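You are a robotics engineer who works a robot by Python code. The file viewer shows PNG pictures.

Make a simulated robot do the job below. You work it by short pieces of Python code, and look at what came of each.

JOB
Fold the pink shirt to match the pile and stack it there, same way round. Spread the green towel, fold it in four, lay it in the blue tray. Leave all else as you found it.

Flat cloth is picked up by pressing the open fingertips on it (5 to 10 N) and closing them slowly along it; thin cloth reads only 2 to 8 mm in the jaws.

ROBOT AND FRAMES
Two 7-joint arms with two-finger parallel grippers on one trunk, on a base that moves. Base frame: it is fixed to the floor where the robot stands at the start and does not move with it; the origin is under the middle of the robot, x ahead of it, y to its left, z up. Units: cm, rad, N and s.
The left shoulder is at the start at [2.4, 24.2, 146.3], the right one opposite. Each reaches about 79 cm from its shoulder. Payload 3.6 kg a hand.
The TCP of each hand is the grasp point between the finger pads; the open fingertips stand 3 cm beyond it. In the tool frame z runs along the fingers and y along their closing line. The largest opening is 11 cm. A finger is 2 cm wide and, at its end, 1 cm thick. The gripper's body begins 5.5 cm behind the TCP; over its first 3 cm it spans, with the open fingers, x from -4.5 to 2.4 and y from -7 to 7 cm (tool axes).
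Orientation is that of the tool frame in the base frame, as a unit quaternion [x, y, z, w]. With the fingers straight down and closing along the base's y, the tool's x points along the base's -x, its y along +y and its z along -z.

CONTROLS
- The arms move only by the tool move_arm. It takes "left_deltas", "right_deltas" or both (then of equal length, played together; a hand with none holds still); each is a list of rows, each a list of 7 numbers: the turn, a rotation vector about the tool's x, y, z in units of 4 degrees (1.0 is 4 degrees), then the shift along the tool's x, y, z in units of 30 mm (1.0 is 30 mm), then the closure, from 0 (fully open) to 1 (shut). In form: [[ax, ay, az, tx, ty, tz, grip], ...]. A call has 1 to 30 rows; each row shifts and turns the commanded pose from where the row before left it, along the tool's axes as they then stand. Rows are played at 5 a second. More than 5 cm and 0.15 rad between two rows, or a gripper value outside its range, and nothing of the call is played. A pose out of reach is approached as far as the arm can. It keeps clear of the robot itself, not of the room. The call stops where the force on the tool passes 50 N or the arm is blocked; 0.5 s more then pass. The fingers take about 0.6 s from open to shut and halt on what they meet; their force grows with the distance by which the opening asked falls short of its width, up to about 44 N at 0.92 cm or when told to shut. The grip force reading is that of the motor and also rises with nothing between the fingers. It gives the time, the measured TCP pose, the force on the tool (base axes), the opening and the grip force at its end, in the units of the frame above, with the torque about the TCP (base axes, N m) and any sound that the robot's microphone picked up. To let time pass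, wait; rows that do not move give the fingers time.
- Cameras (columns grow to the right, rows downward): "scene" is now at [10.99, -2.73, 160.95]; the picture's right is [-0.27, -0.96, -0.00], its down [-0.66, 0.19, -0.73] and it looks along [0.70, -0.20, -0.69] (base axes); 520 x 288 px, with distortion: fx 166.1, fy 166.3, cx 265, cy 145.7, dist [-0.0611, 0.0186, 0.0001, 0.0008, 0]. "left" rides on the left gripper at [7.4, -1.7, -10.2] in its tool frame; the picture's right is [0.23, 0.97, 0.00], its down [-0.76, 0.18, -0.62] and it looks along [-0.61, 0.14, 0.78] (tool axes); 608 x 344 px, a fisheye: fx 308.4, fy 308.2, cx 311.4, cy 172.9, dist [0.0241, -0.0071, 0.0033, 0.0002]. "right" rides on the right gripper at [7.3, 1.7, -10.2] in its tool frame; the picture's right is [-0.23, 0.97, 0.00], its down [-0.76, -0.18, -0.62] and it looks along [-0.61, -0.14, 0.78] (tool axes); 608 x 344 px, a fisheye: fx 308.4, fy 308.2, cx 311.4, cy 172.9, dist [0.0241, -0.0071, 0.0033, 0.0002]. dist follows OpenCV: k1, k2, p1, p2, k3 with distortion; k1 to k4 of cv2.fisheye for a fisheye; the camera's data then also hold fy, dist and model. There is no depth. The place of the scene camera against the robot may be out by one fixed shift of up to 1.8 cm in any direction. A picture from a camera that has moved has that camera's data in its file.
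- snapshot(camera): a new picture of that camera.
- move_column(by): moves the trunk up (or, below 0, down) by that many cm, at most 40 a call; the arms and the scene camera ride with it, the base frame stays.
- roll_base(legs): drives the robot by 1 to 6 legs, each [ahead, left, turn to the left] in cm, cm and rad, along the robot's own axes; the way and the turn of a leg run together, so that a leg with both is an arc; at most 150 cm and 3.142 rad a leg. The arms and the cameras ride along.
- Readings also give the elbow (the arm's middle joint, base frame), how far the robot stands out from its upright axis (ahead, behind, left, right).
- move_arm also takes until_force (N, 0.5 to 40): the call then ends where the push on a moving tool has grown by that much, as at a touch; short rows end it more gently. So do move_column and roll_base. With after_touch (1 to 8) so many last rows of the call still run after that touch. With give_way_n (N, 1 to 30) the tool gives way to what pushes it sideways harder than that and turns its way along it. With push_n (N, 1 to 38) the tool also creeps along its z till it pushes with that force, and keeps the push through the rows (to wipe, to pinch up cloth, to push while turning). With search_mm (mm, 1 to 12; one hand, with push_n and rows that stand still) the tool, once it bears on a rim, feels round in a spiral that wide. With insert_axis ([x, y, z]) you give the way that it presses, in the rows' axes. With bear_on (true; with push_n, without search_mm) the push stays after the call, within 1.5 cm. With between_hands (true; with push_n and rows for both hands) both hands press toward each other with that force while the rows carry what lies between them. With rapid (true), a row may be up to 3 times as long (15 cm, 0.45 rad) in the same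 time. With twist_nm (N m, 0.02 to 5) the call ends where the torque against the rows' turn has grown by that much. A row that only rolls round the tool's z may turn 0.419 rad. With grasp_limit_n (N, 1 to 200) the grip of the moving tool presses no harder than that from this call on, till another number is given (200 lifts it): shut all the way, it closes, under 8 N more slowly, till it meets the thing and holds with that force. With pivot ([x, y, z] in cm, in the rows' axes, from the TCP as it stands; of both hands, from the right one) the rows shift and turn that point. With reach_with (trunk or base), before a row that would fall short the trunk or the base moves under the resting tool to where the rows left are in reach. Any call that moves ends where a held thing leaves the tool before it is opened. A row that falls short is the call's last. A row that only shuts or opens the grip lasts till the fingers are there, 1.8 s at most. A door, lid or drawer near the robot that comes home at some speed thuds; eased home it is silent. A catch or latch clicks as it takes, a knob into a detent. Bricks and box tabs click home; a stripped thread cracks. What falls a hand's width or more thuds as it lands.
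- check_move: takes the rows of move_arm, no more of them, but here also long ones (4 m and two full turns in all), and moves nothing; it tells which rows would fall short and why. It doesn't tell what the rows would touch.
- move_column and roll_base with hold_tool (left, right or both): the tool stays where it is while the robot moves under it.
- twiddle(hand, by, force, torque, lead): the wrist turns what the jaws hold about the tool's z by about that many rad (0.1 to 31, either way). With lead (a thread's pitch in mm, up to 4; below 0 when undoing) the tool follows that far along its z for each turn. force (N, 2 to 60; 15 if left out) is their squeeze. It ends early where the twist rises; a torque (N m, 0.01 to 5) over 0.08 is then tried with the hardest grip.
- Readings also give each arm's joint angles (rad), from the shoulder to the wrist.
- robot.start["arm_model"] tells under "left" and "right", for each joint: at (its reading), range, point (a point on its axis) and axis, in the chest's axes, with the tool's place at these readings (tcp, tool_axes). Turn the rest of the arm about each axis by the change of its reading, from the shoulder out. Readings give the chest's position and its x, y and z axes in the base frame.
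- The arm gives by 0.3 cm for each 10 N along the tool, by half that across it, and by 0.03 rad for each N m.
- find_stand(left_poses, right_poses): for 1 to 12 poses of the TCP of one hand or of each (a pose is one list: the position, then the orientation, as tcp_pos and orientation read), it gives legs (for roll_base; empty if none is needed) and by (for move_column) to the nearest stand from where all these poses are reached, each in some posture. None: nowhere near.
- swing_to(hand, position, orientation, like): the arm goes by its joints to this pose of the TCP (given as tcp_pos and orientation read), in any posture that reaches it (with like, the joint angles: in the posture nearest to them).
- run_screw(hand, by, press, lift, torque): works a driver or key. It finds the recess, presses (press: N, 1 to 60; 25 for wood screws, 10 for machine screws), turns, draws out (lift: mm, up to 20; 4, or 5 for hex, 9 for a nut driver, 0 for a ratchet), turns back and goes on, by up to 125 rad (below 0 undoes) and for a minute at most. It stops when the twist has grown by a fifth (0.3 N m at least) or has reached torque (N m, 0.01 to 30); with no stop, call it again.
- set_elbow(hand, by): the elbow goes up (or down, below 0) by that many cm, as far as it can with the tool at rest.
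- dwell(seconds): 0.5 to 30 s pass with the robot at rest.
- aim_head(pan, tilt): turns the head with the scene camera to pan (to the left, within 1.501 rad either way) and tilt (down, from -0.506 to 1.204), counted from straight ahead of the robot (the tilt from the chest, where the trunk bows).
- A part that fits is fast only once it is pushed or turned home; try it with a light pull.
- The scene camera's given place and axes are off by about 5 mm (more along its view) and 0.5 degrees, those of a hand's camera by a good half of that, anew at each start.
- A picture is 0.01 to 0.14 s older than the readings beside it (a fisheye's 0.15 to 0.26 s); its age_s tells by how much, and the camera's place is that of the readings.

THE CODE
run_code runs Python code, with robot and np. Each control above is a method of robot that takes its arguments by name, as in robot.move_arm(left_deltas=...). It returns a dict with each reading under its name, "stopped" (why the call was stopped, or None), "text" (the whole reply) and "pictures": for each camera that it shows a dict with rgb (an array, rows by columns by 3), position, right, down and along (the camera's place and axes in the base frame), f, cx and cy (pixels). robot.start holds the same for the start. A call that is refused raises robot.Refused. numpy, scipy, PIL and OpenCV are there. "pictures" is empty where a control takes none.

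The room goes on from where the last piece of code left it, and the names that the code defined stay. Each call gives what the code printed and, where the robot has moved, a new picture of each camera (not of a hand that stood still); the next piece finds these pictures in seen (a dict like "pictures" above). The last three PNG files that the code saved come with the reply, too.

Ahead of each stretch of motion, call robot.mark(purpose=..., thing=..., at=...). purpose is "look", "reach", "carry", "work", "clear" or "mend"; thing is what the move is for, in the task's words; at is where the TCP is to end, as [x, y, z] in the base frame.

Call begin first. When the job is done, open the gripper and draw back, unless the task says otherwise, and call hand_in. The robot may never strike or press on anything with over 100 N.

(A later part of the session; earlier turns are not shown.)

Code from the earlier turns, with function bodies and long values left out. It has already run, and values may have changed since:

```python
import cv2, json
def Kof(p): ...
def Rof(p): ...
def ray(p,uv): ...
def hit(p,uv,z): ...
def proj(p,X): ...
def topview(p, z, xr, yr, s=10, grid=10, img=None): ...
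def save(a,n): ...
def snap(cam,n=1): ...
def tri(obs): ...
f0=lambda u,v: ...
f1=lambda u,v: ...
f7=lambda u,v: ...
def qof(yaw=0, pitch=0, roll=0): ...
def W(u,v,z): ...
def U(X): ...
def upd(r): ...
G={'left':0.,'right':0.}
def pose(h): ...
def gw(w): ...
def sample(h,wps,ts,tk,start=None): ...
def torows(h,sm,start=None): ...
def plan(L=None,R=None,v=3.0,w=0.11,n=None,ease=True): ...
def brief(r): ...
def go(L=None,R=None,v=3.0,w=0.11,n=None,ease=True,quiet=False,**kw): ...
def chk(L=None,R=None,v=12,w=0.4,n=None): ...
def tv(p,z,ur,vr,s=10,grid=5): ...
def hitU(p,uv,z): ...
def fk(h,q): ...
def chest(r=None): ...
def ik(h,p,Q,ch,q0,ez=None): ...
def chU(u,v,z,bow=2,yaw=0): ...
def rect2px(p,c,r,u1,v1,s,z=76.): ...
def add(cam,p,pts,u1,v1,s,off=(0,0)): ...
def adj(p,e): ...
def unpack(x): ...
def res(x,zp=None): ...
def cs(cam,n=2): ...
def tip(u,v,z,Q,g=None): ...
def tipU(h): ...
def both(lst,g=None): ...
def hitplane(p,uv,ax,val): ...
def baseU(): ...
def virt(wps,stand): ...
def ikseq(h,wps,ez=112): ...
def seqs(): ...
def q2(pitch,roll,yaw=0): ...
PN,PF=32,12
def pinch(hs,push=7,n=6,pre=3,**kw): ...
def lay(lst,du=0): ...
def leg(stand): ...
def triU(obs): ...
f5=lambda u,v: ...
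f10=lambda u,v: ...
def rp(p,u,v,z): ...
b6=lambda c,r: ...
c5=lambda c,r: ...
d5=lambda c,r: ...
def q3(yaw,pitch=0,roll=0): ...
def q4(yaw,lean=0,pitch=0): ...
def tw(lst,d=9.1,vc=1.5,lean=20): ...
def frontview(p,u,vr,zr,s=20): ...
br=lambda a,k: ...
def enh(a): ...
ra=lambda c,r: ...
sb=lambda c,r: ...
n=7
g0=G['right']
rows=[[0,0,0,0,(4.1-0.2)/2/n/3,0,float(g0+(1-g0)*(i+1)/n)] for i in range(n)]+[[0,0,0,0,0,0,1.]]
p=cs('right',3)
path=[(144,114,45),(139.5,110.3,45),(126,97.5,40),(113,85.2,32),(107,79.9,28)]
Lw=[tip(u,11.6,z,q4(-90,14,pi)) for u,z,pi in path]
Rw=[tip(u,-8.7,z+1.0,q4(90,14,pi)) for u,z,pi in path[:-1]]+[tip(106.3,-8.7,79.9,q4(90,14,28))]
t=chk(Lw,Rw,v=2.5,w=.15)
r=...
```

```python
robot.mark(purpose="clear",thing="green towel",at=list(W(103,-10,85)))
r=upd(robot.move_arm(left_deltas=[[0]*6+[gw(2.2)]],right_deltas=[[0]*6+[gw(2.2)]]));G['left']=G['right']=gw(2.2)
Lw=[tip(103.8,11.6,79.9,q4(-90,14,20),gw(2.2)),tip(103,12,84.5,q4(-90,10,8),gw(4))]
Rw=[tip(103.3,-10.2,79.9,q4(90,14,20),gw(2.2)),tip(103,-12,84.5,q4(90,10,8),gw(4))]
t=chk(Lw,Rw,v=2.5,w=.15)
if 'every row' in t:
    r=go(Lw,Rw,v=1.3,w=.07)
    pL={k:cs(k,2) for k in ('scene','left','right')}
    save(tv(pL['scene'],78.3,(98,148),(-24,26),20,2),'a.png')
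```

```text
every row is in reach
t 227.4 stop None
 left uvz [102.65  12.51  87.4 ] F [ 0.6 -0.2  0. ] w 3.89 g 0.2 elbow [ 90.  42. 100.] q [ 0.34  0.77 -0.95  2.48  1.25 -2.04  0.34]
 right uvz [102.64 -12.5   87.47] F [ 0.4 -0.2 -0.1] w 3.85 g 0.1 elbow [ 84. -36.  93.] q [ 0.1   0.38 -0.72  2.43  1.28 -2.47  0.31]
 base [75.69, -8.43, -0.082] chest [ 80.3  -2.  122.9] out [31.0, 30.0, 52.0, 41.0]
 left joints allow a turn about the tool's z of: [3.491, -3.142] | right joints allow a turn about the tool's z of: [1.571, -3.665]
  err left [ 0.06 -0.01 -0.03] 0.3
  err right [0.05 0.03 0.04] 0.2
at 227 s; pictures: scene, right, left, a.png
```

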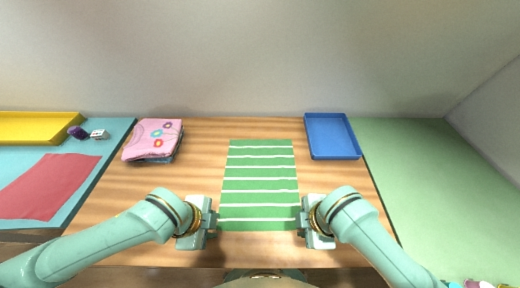

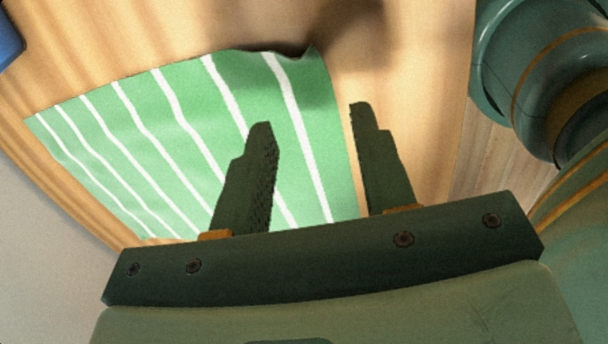

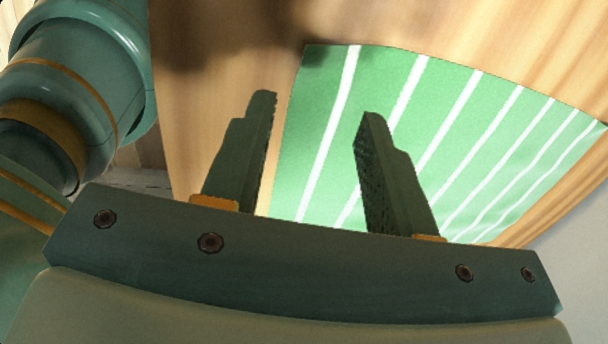

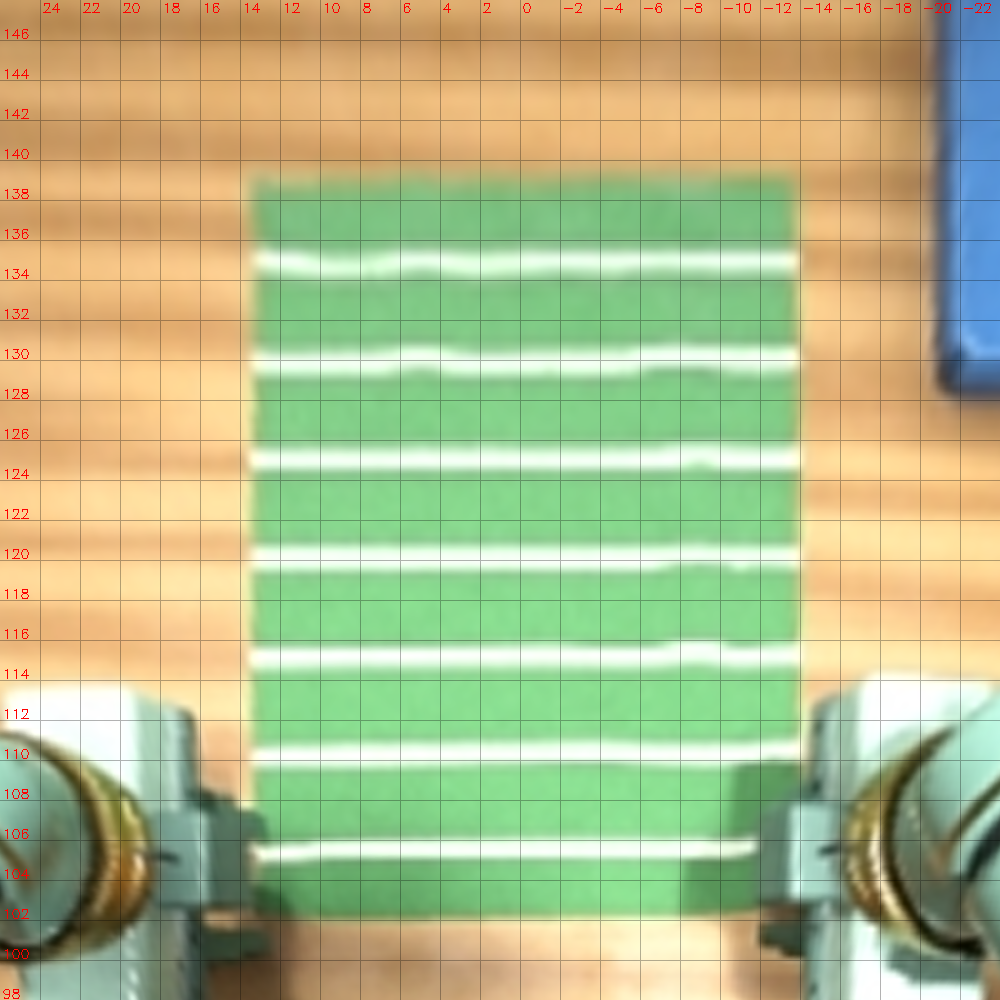

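```python
Lw=[tip(120.7,11.2,81.5,q4(-90,10,0),gw(4.0))];Rw=[tip(120.7,-11.7,81.5,q4(90,10,0),gw(4.0))]
t=chk(Lw,Rw,v=2.5,w=.15)
if 'every row' in t:
    robot.mark(purpose="reach",thing="green towel",at=list(tip(120.7,-11.7,78.3,q4(90,10,0))[0]))
    r=go(Lw,Rw,v=2.6,w=.08)
    pL={k:cs(k,2) for k in ('scene','left','right')}
    a=tv(pL['left'],78.2,(100,141),(-2,18),22,2);b=tv(pL['right'],78.2,(100,141),(-18,2),22,2)
    save(np.hstack([a,b]),'a.png')
```

```text
every row is in reach
t 229.9 stop None
 left uvz [120.69  11.76  84.46] F [ 0.3 -0.1  0.4] w 3.89 g 0.1 elbow [100.  35. 100.] q [ 0.7   0.49 -0.85  1.72  1.54 -1.99 -0.06]
 right uvz [120.63 -12.26  84.51] F [-0.1 -0.2 -0.1] w 3.85 g 0.0 elbow [ 97. -31.  95.] q [ 0.54  0.19 -0.56  1.69  1.4  -2.32 -0.06]
 base [75.69, -8.43, -0.082] chest [ 80.4  -2.1 122.8] out [50.0, 30.0, 45.0, 35.0]
 left joints allow a turn about the tool's z of: [2.793, -2.967] | right joints allow a turn about the tool's z of: [2.443, -2.967]
  err left [-0.01  0.03  0.01] 0.2
  err right [-0.07 -0.04  0.06] 0.2
at 230 s; pictures: scene, right, left, a.png
```

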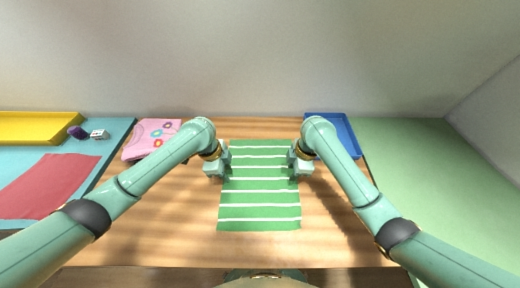

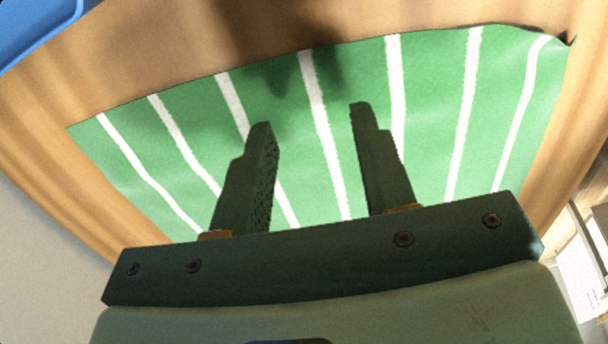

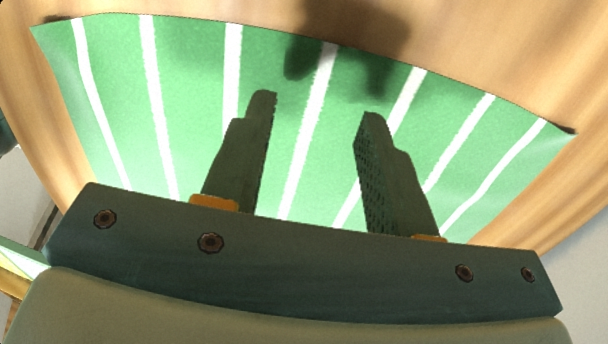

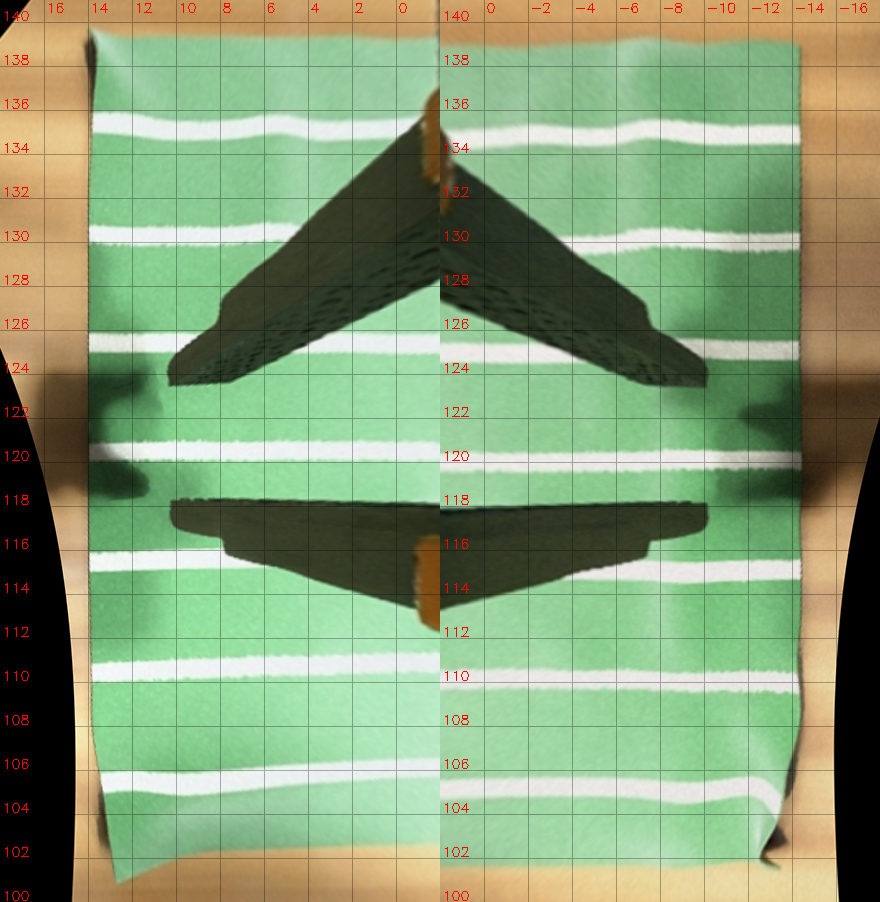

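```python
r=go([tip(120.9,11.7,77.5,q4(-90,10,0))],[tip(120.5,-12.0,77.4,q4(90,10,0))],v=0.5,ease=False,until_force=3,quiet=True);print(r['stopped'],tipU('left'),tipU('right'))
robot.mark(purpose="work",thing="green towel",at=list(pose('right')[0]))
r=pinch(['left','right'],n=7)
def tf(lst): return [tip(u+.2,11.85,z,q4(-90,10,pi)) for u,z,pi in lst],[tip(u-.2,-12.15,z,q4(90,10,pi)) for u,z,pi in lst]
Lw,Rw=tf([(121.5,82,3),(127,91,20),(135,96.8,36)])
t=chk(Lw,Rw,v=2.5,w=.15)
if 'every row' in t and min(r['left_width'],r['right_width'])>0.08:
    robot.mark(purpose="work",thing="green towel",at=list(Rw[-1][0]))
    r=go(Lw,Rw,v=1.8,w=.08)
    pL={k:cs(k,2) for k in ('scene','left','right')}
    save(br(frontview(pL['scene'],135,(-20,20),(74,104),24),1.3),'a.png')
```

```text
stopped in row 9 (left hand): the force on the tool changed by as much as was asked; the commanded pose now lies on the row's line, as far along as the tool got [120.86498327  11.62530445  78.32618494] [120.58440752 -11.95188718  78.15262919]
t 239.7 stop None
 left uvz [120.82  12.15  81.25] F [-1.  -0.1  9.1] w 0.25 g 22.6 elbow [99. 34. 99.] q [ 0.64  0.47 -0.83  1.65  1.42 -1.9  -0.19]
 right uvz [120.57 -12.45  81.02] F [ 0.4 -0.4  5. ] w 0.23 g 44.0 elbow [ 96. -31.  95.] q [ 0.5   0.19 -0.57  1.61  1.27 -2.14 -0.21]
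 base [75.69, -8.43, -0.082] chest [ 80.3  -2.1 122.9] out [50.0, 30.0, 44.0, 36.0]
 left joints allow a turn about the tool's z of: [2.793, -3.491] | right joints allow a turn about the tool's z of: [2.094, -2.793]
every row is in reach
t 243.3 stop None
 left uvz [133.63  12.35  98.82] F [ 0.8 -1.   0. ] w 0.25 g 22.7 elbow [104.  35. 103.] q [ 0.87  0.48 -0.73  1.81  1.11 -1.76 -0.27]
 right uvz [133.11 -12.63  98.93] F [ 0.2  1.2 -0.3] w 0.23 g 43.9 elbow [103. -32. 100.] q [ 0.76  0.23 -0.57  1.79  0.98 -1.92 -0.34]
 base [75.69, -8.43, -0.082] chest [ 80.4  -2.1 122.8] out [60.0, 30.0, 44.0, 36.0]
 left joints allow a turn about the tool's z of: [2.967, -3.142] | right joints allow a turn about the tool's z of: [1.745, -2.967]
  err left [ 0.16 -0.02 -0.37] 0.3
  err right [ 0.05  0.04 -0.26] 0.2
at 245 s; pictures: scene, right, left, a.png
```

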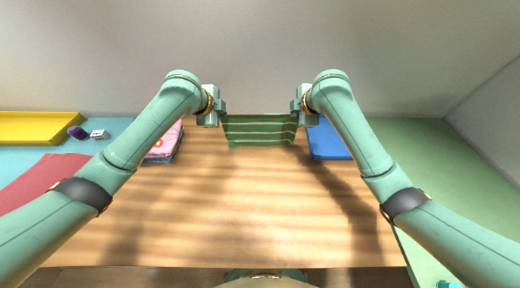

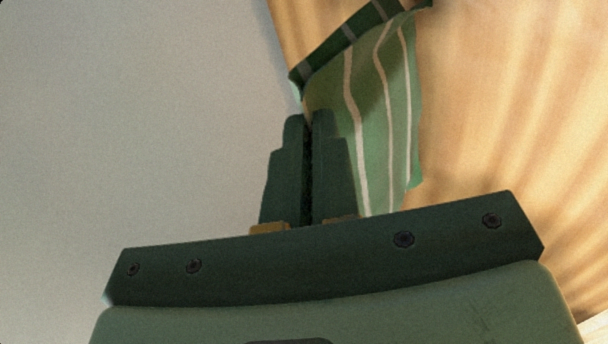

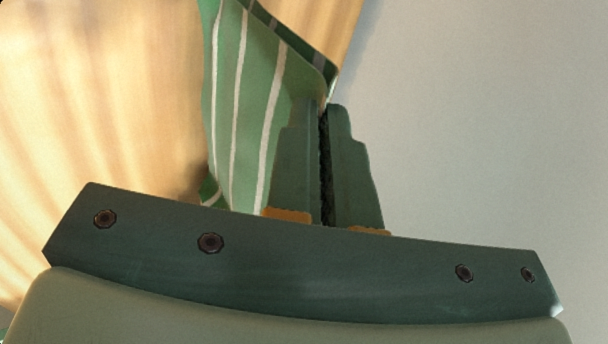

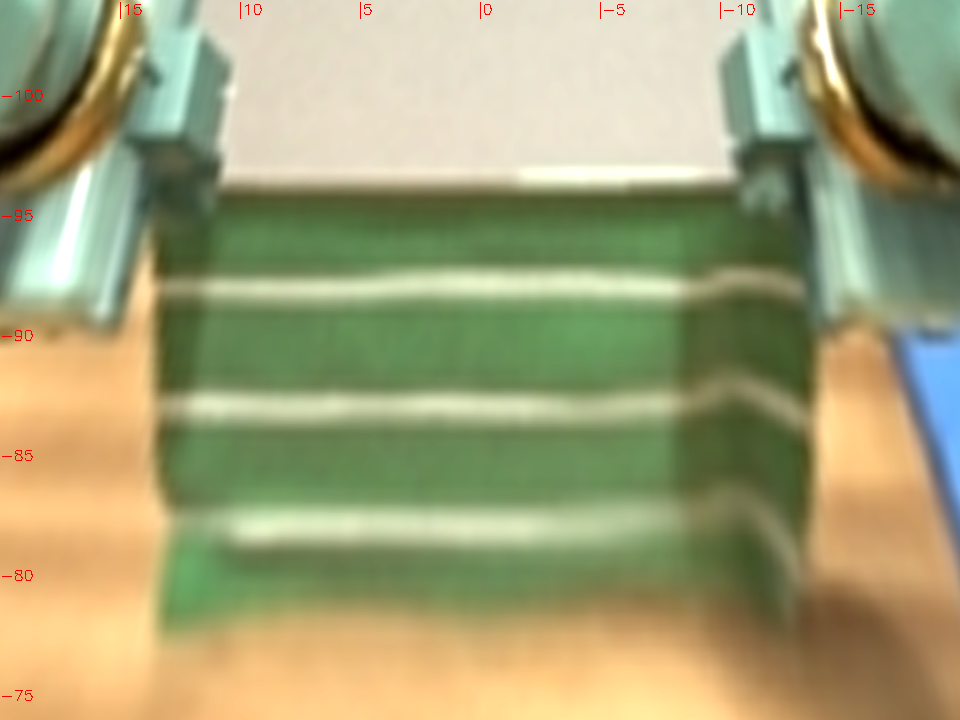

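```python
Lw,Rw=tf([(141.5,96.6,40),(139.5,94.6,40),(133,93.2,40),(126,86.6,41),(119,80.0,42)])
t=chk(Lw,Rw,v=2,w=.15)
if 'every row' in t:
    robot.mark(purpose="work",thing="green towel",at=list(Rw[-1][0]))
    r=go(Lw,Rw,v=1.4,w=.08)
    pL={k:cs(k,2) for k in ('scene','left','right')}
    save(tv(pL['scene'],78.5,(108,144),(-22,22),22,2),'a.png')
    save(np.hstack([cv2.resize(pL['right']['rgb'][0:200,130:390],None,fx=3,fy=3,interpolation=cv2.INTER_CUBIC),cv2.resize(pL['left']['rgb'][0:200,250:510],None,fx=3,fy=3,interpolation=cv2.INTER_CUBIC)]),'b.png')
```

```text
every row is in reach
t 251.3 stop None
 left uvz [117.1   12.32  82.18] F [ 1.  -1.1  0.2] w 0.25 g 22.8 elbow [88. 39. 97.] q [ 0.24  0.65 -0.88  2.09  0.32 -1.3  -0.16]
 right uvz [116.72 -12.64  82.22] F [0.4 0.7 0. ] w 0.23 g 44.2 elbow [ 86. -38.  94.] q [ 0.16  0.46 -0.81  2.06  0.27 -1.36 -0.29]
 base [75.69, -8.43, -0.082] chest [ 80.3  -2.1 122.8] out [44.0, 30.0, 49.0, 43.0]
 left joints allow a turn about the tool's z of: [4.189, -2.094] | right joints allow a turn about the tool's z of: [1.571, -4.363]
  err left [-0.12 -0.05 -0.02] 0.1
  err right [-0.11  0.03  0.02] 0.2
at 252 s; pictures: scene, right, left, a.png, b.png
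```

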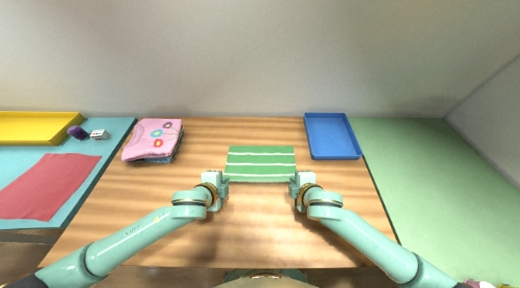

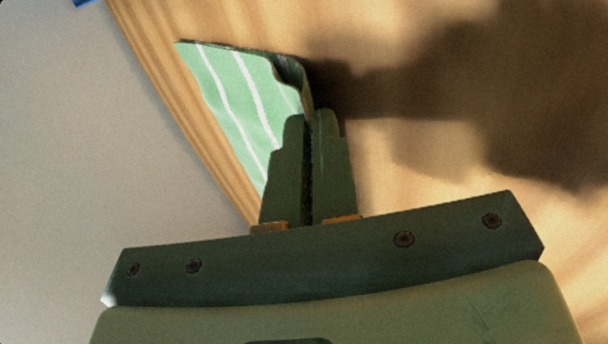

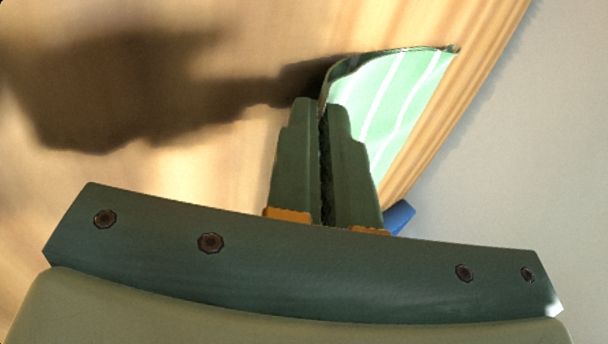

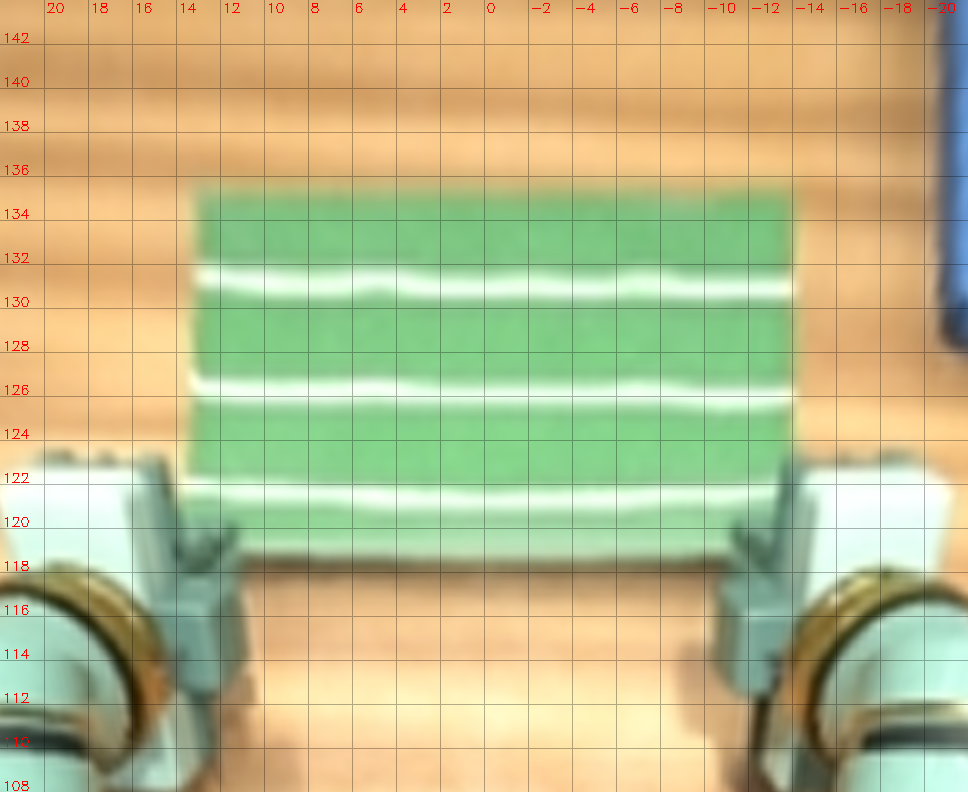

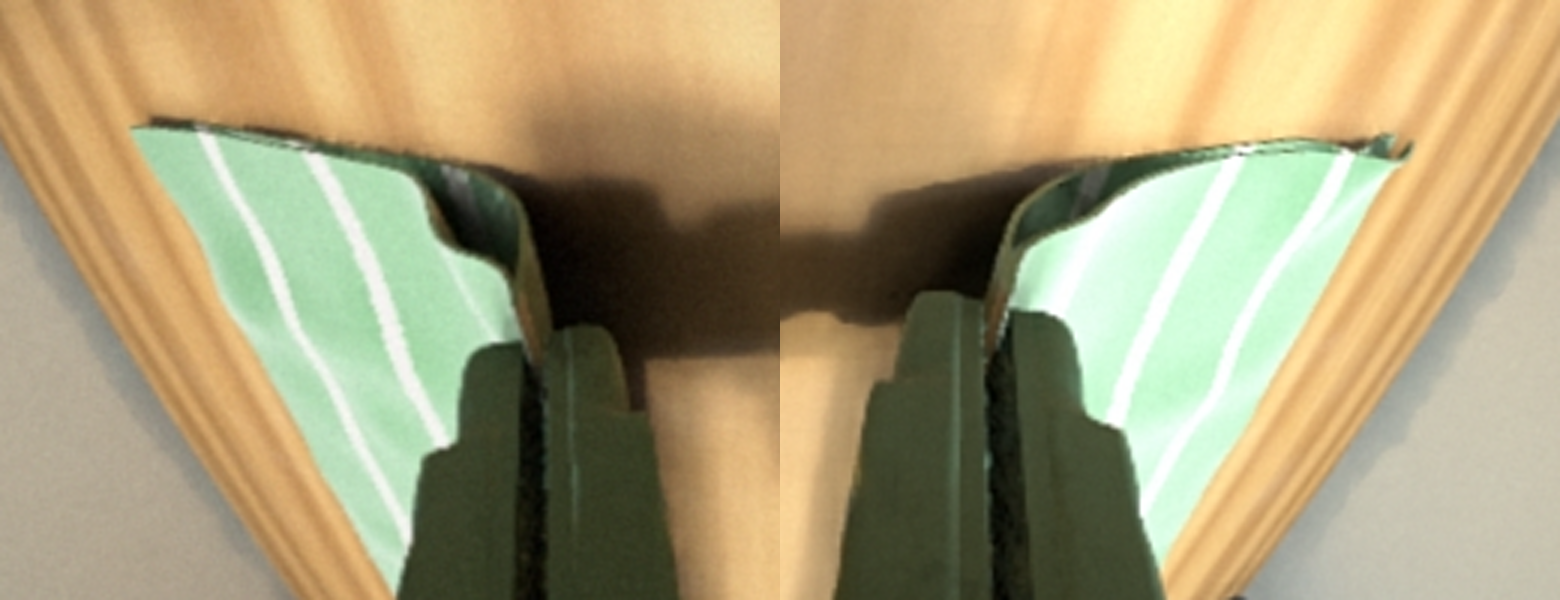

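```python
vM=-0.3
Lc,Rc=tf([(115.3,80.3,42)])
Lw=[(Lc[0][0],Lc[0][1],gw(2.0)),tip(116,12,85.5,q4(-78,8,34),gw(2.5)),tip(128,7,87,q3(-35,18),gw(3.5)),tip(132.6,vM,82.0,q2(PF,0),gw(4.2))]
Rw=[(Rc[0][0],Rc[0][1],gw(2.0)),tip(113.5,-12,85.5,q4(78,8,38),gw(2.5)),tip(116,-8,87,q3(35,33),gw(3.5)),tip(120.6,vM,82.3,q2(PN,0),gw(4.2))]
t=chk(Lw+[tip(132.6,vM,78.3,q2(PF,0)),tip(132.6,vM-1,95,q2(PF+5,-10))],Rw+[tip(120.6,vM,78.6,q2(PN,0)),tip(120.6,vM-1,95.3,q2(PN+5,-10))],v=3.5,w=.15)
if 'every row' in t:
    robot.mark(purpose="reach",thing="green towel",at=list(Rw[-1][0]))
    r=upd(robot.move_arm(left_deltas=[[0]*6+[gw(2.0)]],right_deltas=[[0]*6+[gw(2.0)]]));G['left']=G['right']=gw(2.0)
    r=go(Lw,Rw,v=2.0,w=.11)
    pL={k:cs(k,2) for k in ('scene','left','right')}
    save(np.hstack([tv(pL[k],78.4,(112,140),(-17,17),16,2) for k in ('left','scene','right')]),'a.png')
```

```text
every row is in reach
t 257.5 stop None
 left uvz [132.02  -0.18  85.04] F [0.3 0.  0.2] w 4.16 g 0.0 elbow [103.  13. 100.] q [ 0.77 -0.24 -0.43  1.1   0.62 -1.95  1.13]
 right uvz [119.05  -0.33  84.86] F [ 0.2  0.3 -0.4] w 4.23 g 0.1 elbow [ 90. -21.  93.] q [ 0.32 -0.1  -0.82  1.74  0.29 -1.91  1.39]
 base [75.69, -8.43, -0.082] chest [ 80.3  -2.1 122.8] out [59.0, 30.0, 31.0, 30.0]
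 left joints allow a turn about the tool's z of: [4.363, -0.175] | right joints allow a turn about the tool's z of: [0.0, -3.142]
  err left [0.04 0.12 0.11] 0.1
  err right [ 0.04 -0.03  0.02] 0.4
at 258 s; pictures: scene, right, left, a.png
```

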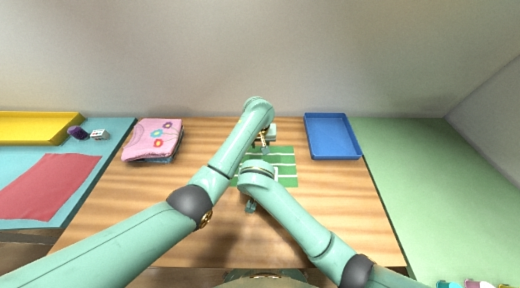

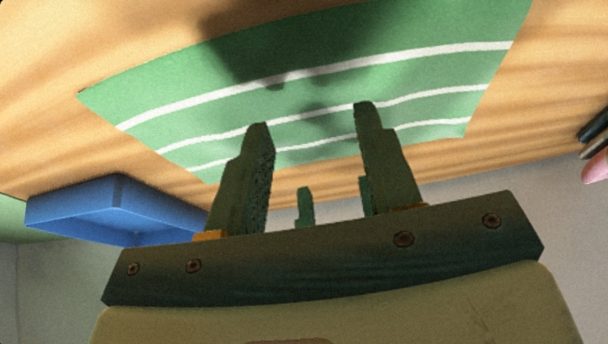

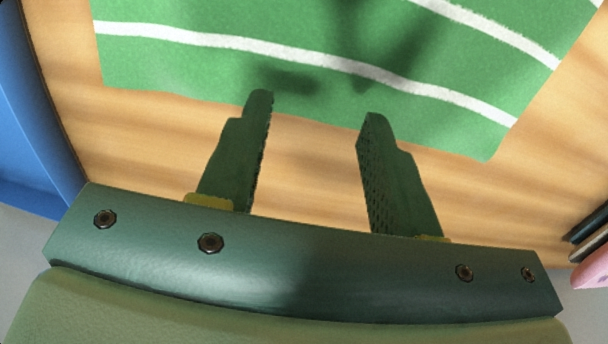

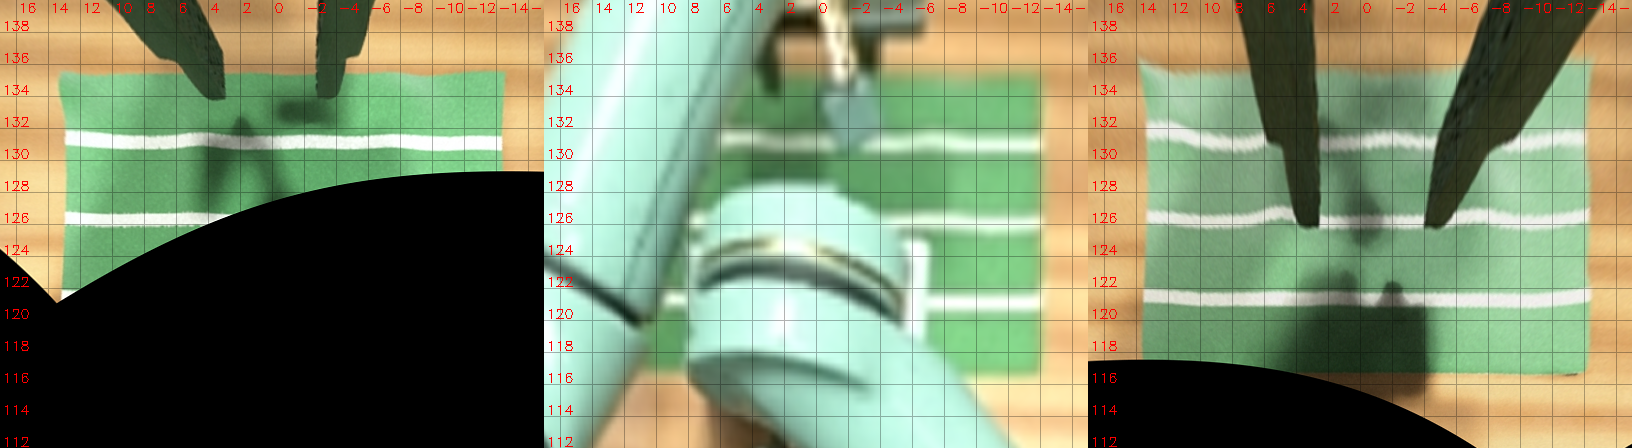

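```python
uN,uF=119.9,133.1
r=go([tip(uF,-0.7,77.6,q2(PF,0))],[tip(uN,-0.45,77.9,q2(PN,0))],v=0.55,ease=False,until_force=3,quiet=True);print(r['stopped'],tipU('left'),tipU('right'))
robot.mark(purpose="work",thing="green towel",at=list(pose('right')[0]))
r=pinch(['left','right'],n=7)
Lw=[tip(uF+.1,-0.7,82,q2(PF,0)),tip(uF+.5,-1.5,89,q2(PF+2,-4)),tip(uF+1,-4,97.3,q2(PF+5,-14))]
Rw=[tip(uN+.1,-0.45,82.3,q2(PN,0)),tip(uN+.5,-1.3,89.3,q2(PN+2,-4)),tip(uN+1,-3.8,97.6,q2(PN+5,-14))]
t=chk(Lw,Rw,v=2.5,w=.15)
if 'every row' in t and min(r['left_width'],r['right_width'])>0.15:
    robot.mark(purpose="work",thing="green towel",at=list(Rw[-1][0]))
    r=go(Lw,Rw,v=1.7,w=.08)
```

```text
stopped in row 9 (left hand): the force on the tool changed by as much as was asked; the commanded pose now lies on the row's line, as far along as the tool got [133.08177388  -0.68182566  78.29141442] [119.98322067  -0.41609454  78.51126828]
t 273.1 stop None
 left uvz [132.48  -0.66  81.19] F [-0.4  0.7  7.4] w 0.22 g 44.1 elbow [103.  14. 101.] q [ 0.79 -0.23 -0.49  0.93  0.56 -1.74  1.07]
 right uvz [118.67  -0.38  80.98] F [-0.4 -0.7  8.6] w 0.23 g 13.7 elbow [ 90. -22.  93.] q [ 0.3  -0.06 -0.86  1.66  0.23 -1.75  1.39]
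 base [75.69, -8.43, -0.082] chest [ 80.2  -2.1 122.9] out [59.0, 30.0, 31.0, 30.0]
 left joints allow a turn about the tool's z of: [4.363, -0.524] | right joints allow a turn about the tool's z of: [0.175, -3.316]
every row is in reach
t 277.7 stop None
 left uvz [133.26  -3.35  99.63] F [-3.9 -0.3  0.3] w 0.22 g 43.6 elbow [106.  14. 104.] q [ 0.92 -0.21 -0.43  1.36  1.06 -2.25  1.43]
 right uvz [119.35  -3.21  99.57] F [ 5.3  0.2 -0.5] w 0.22 g 13.6 elbow [113. -28. 119.] q [ 1.59  0.13 -1.76  1.98  1.67 -2.29  2.58]
 base [75.69, -8.43, -0.082] chest [ 80.4  -2.1 122.8] out [60.0, 30.0, 30.0, 32.0]
 left joints allow a turn about the tool's z of: [4.538, 0.0] | right joints allow a turn about the tool's z of: [0.349, -3.316]
  err left [ 0.04 -0.04 -0.45] 0.7
  err right [ 0.26  0.01 -0.35] 0.3
at 278 s; pictures: scene, right, left
```

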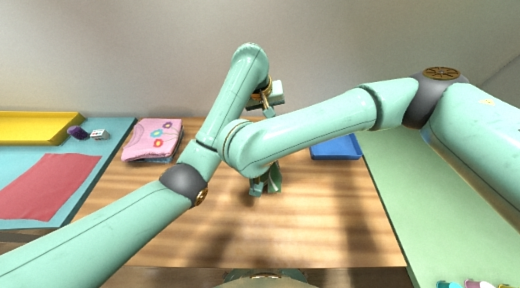

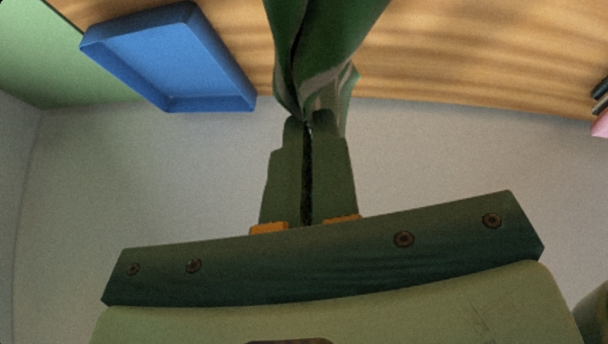

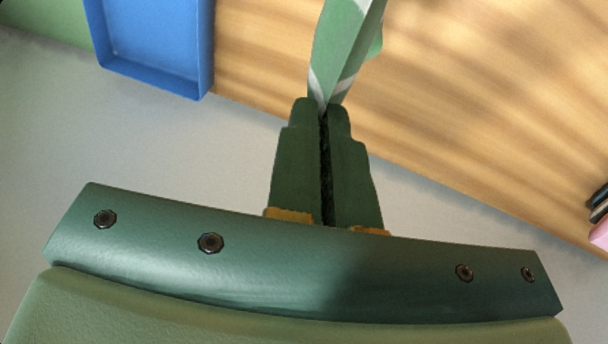

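```python
pL={k:cs(k,4) for k in ('scene','left','right')}
save(np.hstack([cv2.resize(br(pL['right']['rgb'][0:170,240:410],2.2),None,fx=4.7,fy=4.7,interpolation=cv2.INTER_CUBIC),cv2.resize(br(pL['left']['rgb'][0:170,250:420],1.3),None,fx=4.7,fy=4.7,interpolation=cv2.INTER_CUBIC)]),'a.png')
save(cv2.resize(br(pL['scene']['rgb'][140:215,225:305],1.3),None,fx=12,fy=12,interpolation=cv2.INTER_CUBIC),'b.png')
print(tipU('left'),tipU('right'))
```

```text
[134.10626206  -4.04665586  96.8378585 ] [121.16585565  -3.79312279  97.24967584]
at 279 s; pictures: a.png, b.png
```

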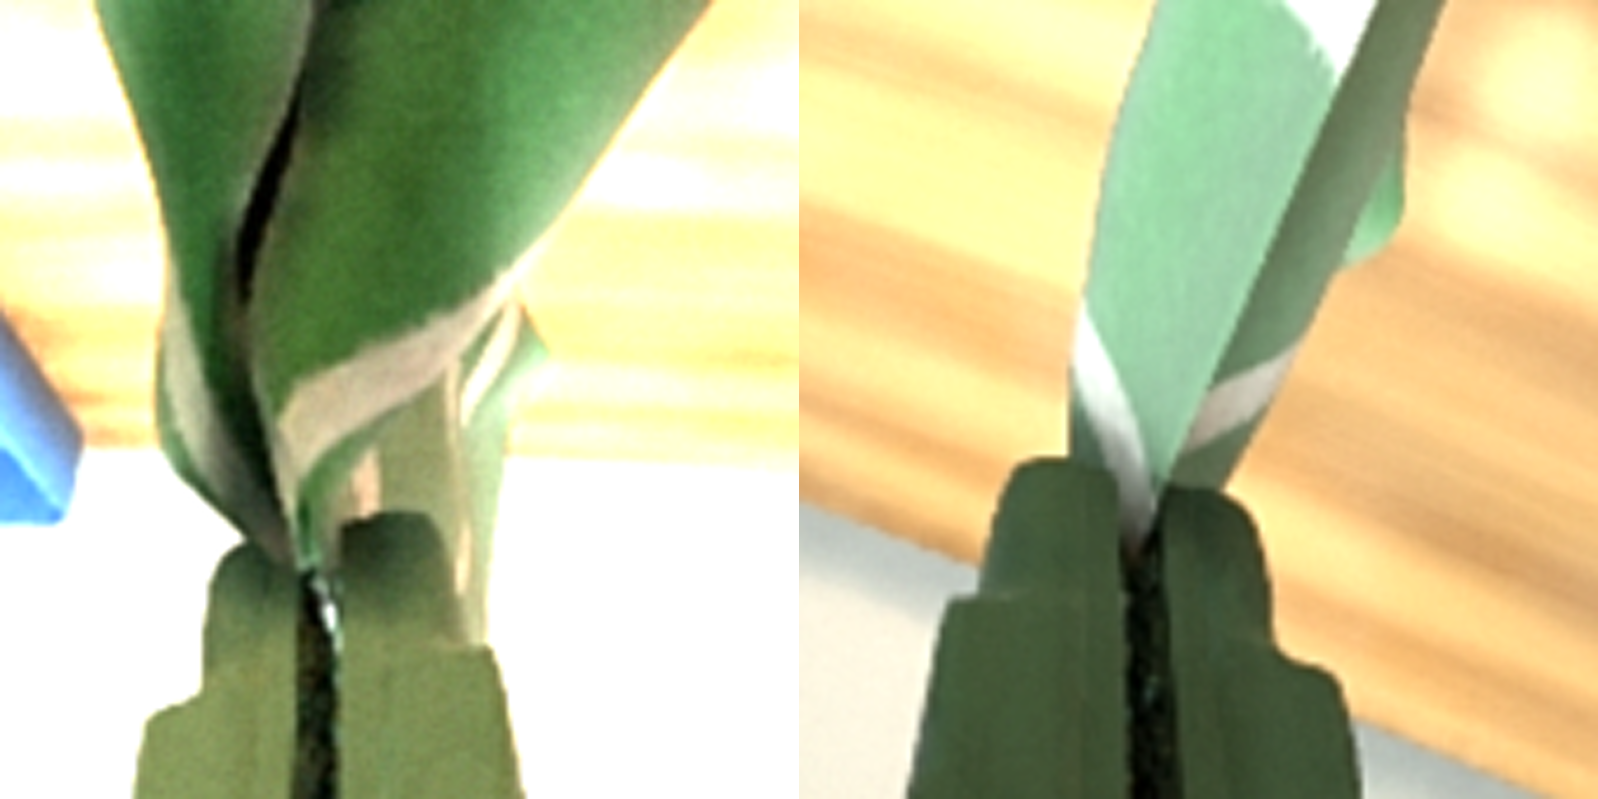

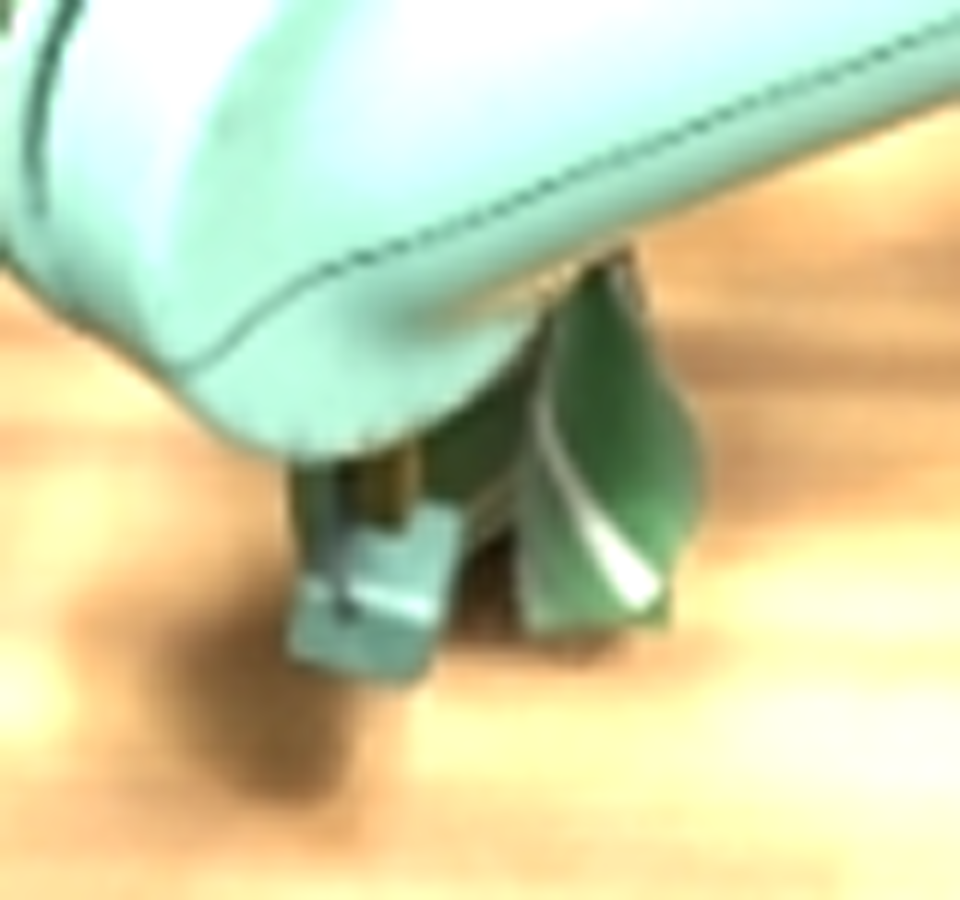

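```python
def lay2(lst): return [tip(132.4,v-.1,z,q2(PF+dp,ro)) for v,z,dp,ro in lst],[tip(119.8,v+.1,z+.3,q2(PN+dp,ro)) for v,z,dp,ro in lst]
Lw,Rw=lay2([(-17,93.5,5,-24),(-15.8,90.6,5,-26),(-10.5,85.8,3,-28),(-3.5,79.9,0,-30)])
t=chk(Lw,Rw,v=1.6,w=.15)
```

```text
every row is in reach
at 279 s; pictures: scene
```

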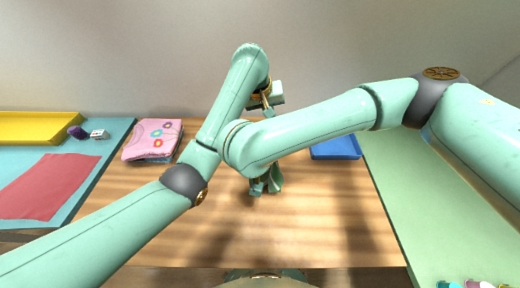

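```python
robot.mark(purpose="mend",thing="green towel",at=list(Lw[-1][0]))
r=go(Lw,Rw,v=1.4,w=.07)
pL={k:cs(k,2) for k in ('scene','left','right')}
save(np.hstack([tv(pL[k],78.5,(100,140),(-24,10),15,2) for k in ('left','scene','right')]),'a.png')
```

```text
t 284.9 stop None
 left uvz [131.91  -2.02  82.55] F [-2.3 -0.6  0.3] w 0.22 g 44.1 elbow [103.  23.  99.] q [ 0.77  0.08 -0.71  1.15  1.16 -1.38  1.  ]
 right uvz [117.98  -2.11  82.41] F [3.8 0.1 0.1] w 0.22 g 13.2 elbow [109. -21. 108.] q [ 1.22 -0.1  -1.96  1.45  1.42 -2.23  2.4 ]
 base [75.69, -8.43, -0.082] chest [ 80.4  -2.1 122.8] out [59.0, 30.0, 32.0, 30.0]
 left joints allow a turn about the tool's z of: [4.014, -1.571] | right joints allow a turn about the tool's z of: [1.396, -5.411]
  err left [0.13 0.11 0.11] 0.3
  err right [-0.23  0.01  0.01] 0.3
at 285 s; pictures: scene, right, left, a.png
```

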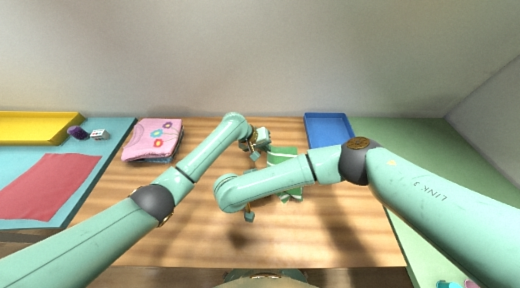

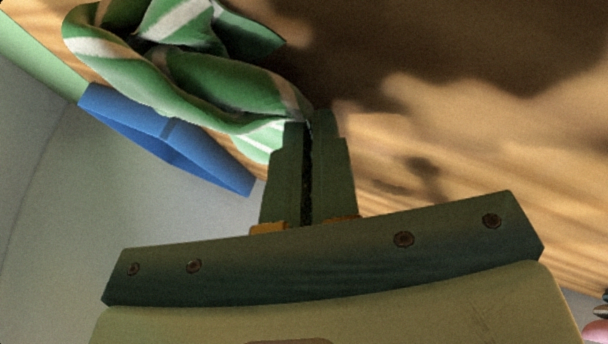

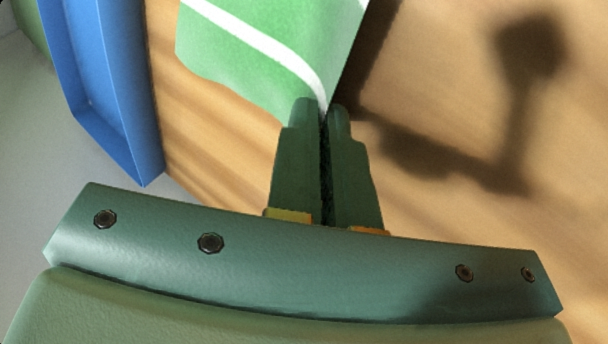

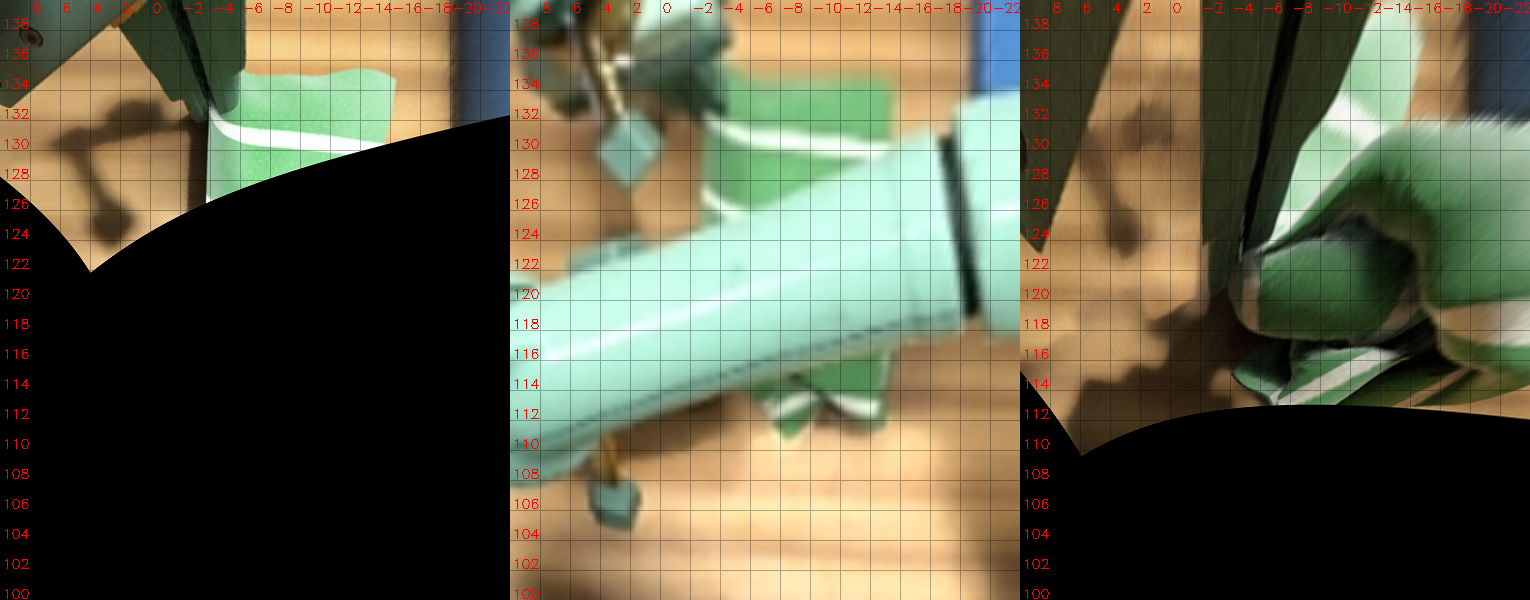

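```python
Lw=[tip(132.4,-0.3,80.3,q2(PF,-30),gw(2.0)),tip(131.5,2,85,q3(-30,10,-25),gw(2.6)),tip(132,-2.5,85,q4(-90,22,3),gw(3.2))]
Rw=[tip(119.6,-0.6,80.8,q2(PN,-30),gw(2.0)),tip(118,-4,88,q3(25,28,-15),gw(2.6)),tip(131,-14,87,q4(90,15,3),gw(3.6))]
t=chk(Lw,Rw,v=2,w=.12)
t2=chk(Lw+[tip(132.6,-3.8,78.3,q4(-90,22,0))],Rw+[tip(133,-12.8,78.3,q4(90,20,0))],v=3,w=.2)
```

```text
every row is in reach
every row is in reach
at 285 s; pictures: scene
```

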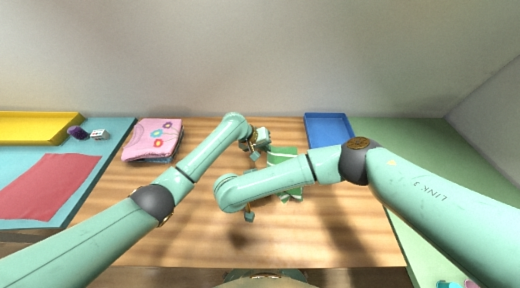

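```python
robot.mark(purpose="reach",thing="green towel",at=list(Rw[-1][0]))
r=upd(robot.move_arm(left_deltas=[[0]*6+[gw(2.0)]],right_deltas=[[0]*6+[gw(2.0)]]));G['left']=G['right']=gw(2.0)
r=go(Lw,Rw,v=2.0,w=.11)
pL={k:cs(k,4) for k in ('scene','left','right')}
save(np.hstack([tv(pL[k],78.4,(108,140),(-22,4),20,2) for k in ('left','scene','right')]),'a.png')
save(enh(cv2.resize(pL['right']['rgb'][0:230,130:500],None,fx=4,fy=4,interpolation=cv2.INTER_CUBIC)),'b.png')
```

```text
t 290.0 stop None
 left uvz [131.82  -1.38  87.75] F [ 0.7 -0.4  0.5] w 3.22 g 0.2 elbow [108.  23. 104.] q [ 0.99  0.1  -0.87  1.13  1.45 -1.68 -0.37]
 right uvz [130.88 -14.85  89.89] F [ 0.1 -0.2 -0.2] w 3.53 g 0.1 elbow [109. -39. 112.] q [ 1.31  0.52 -1.43  1.36  1.83 -1.46 -0.35]
 base [75.69, -8.43, -0.082] chest [ 80.4  -2.1 122.8] out [61.0, 30.0, 33.0, 44.0]
 left joints allow a turn about the tool's z of: [2.618, -3.491] | right joints allow a turn about the tool's z of: [3.84, -2.618]
  err left [-0.04 -0.   -0.03] 0.3
  err right [ 0.03 -0.07 -0.  ] 0.6
at 290 s; pictures: scene, right, left, a.png, b.png
```

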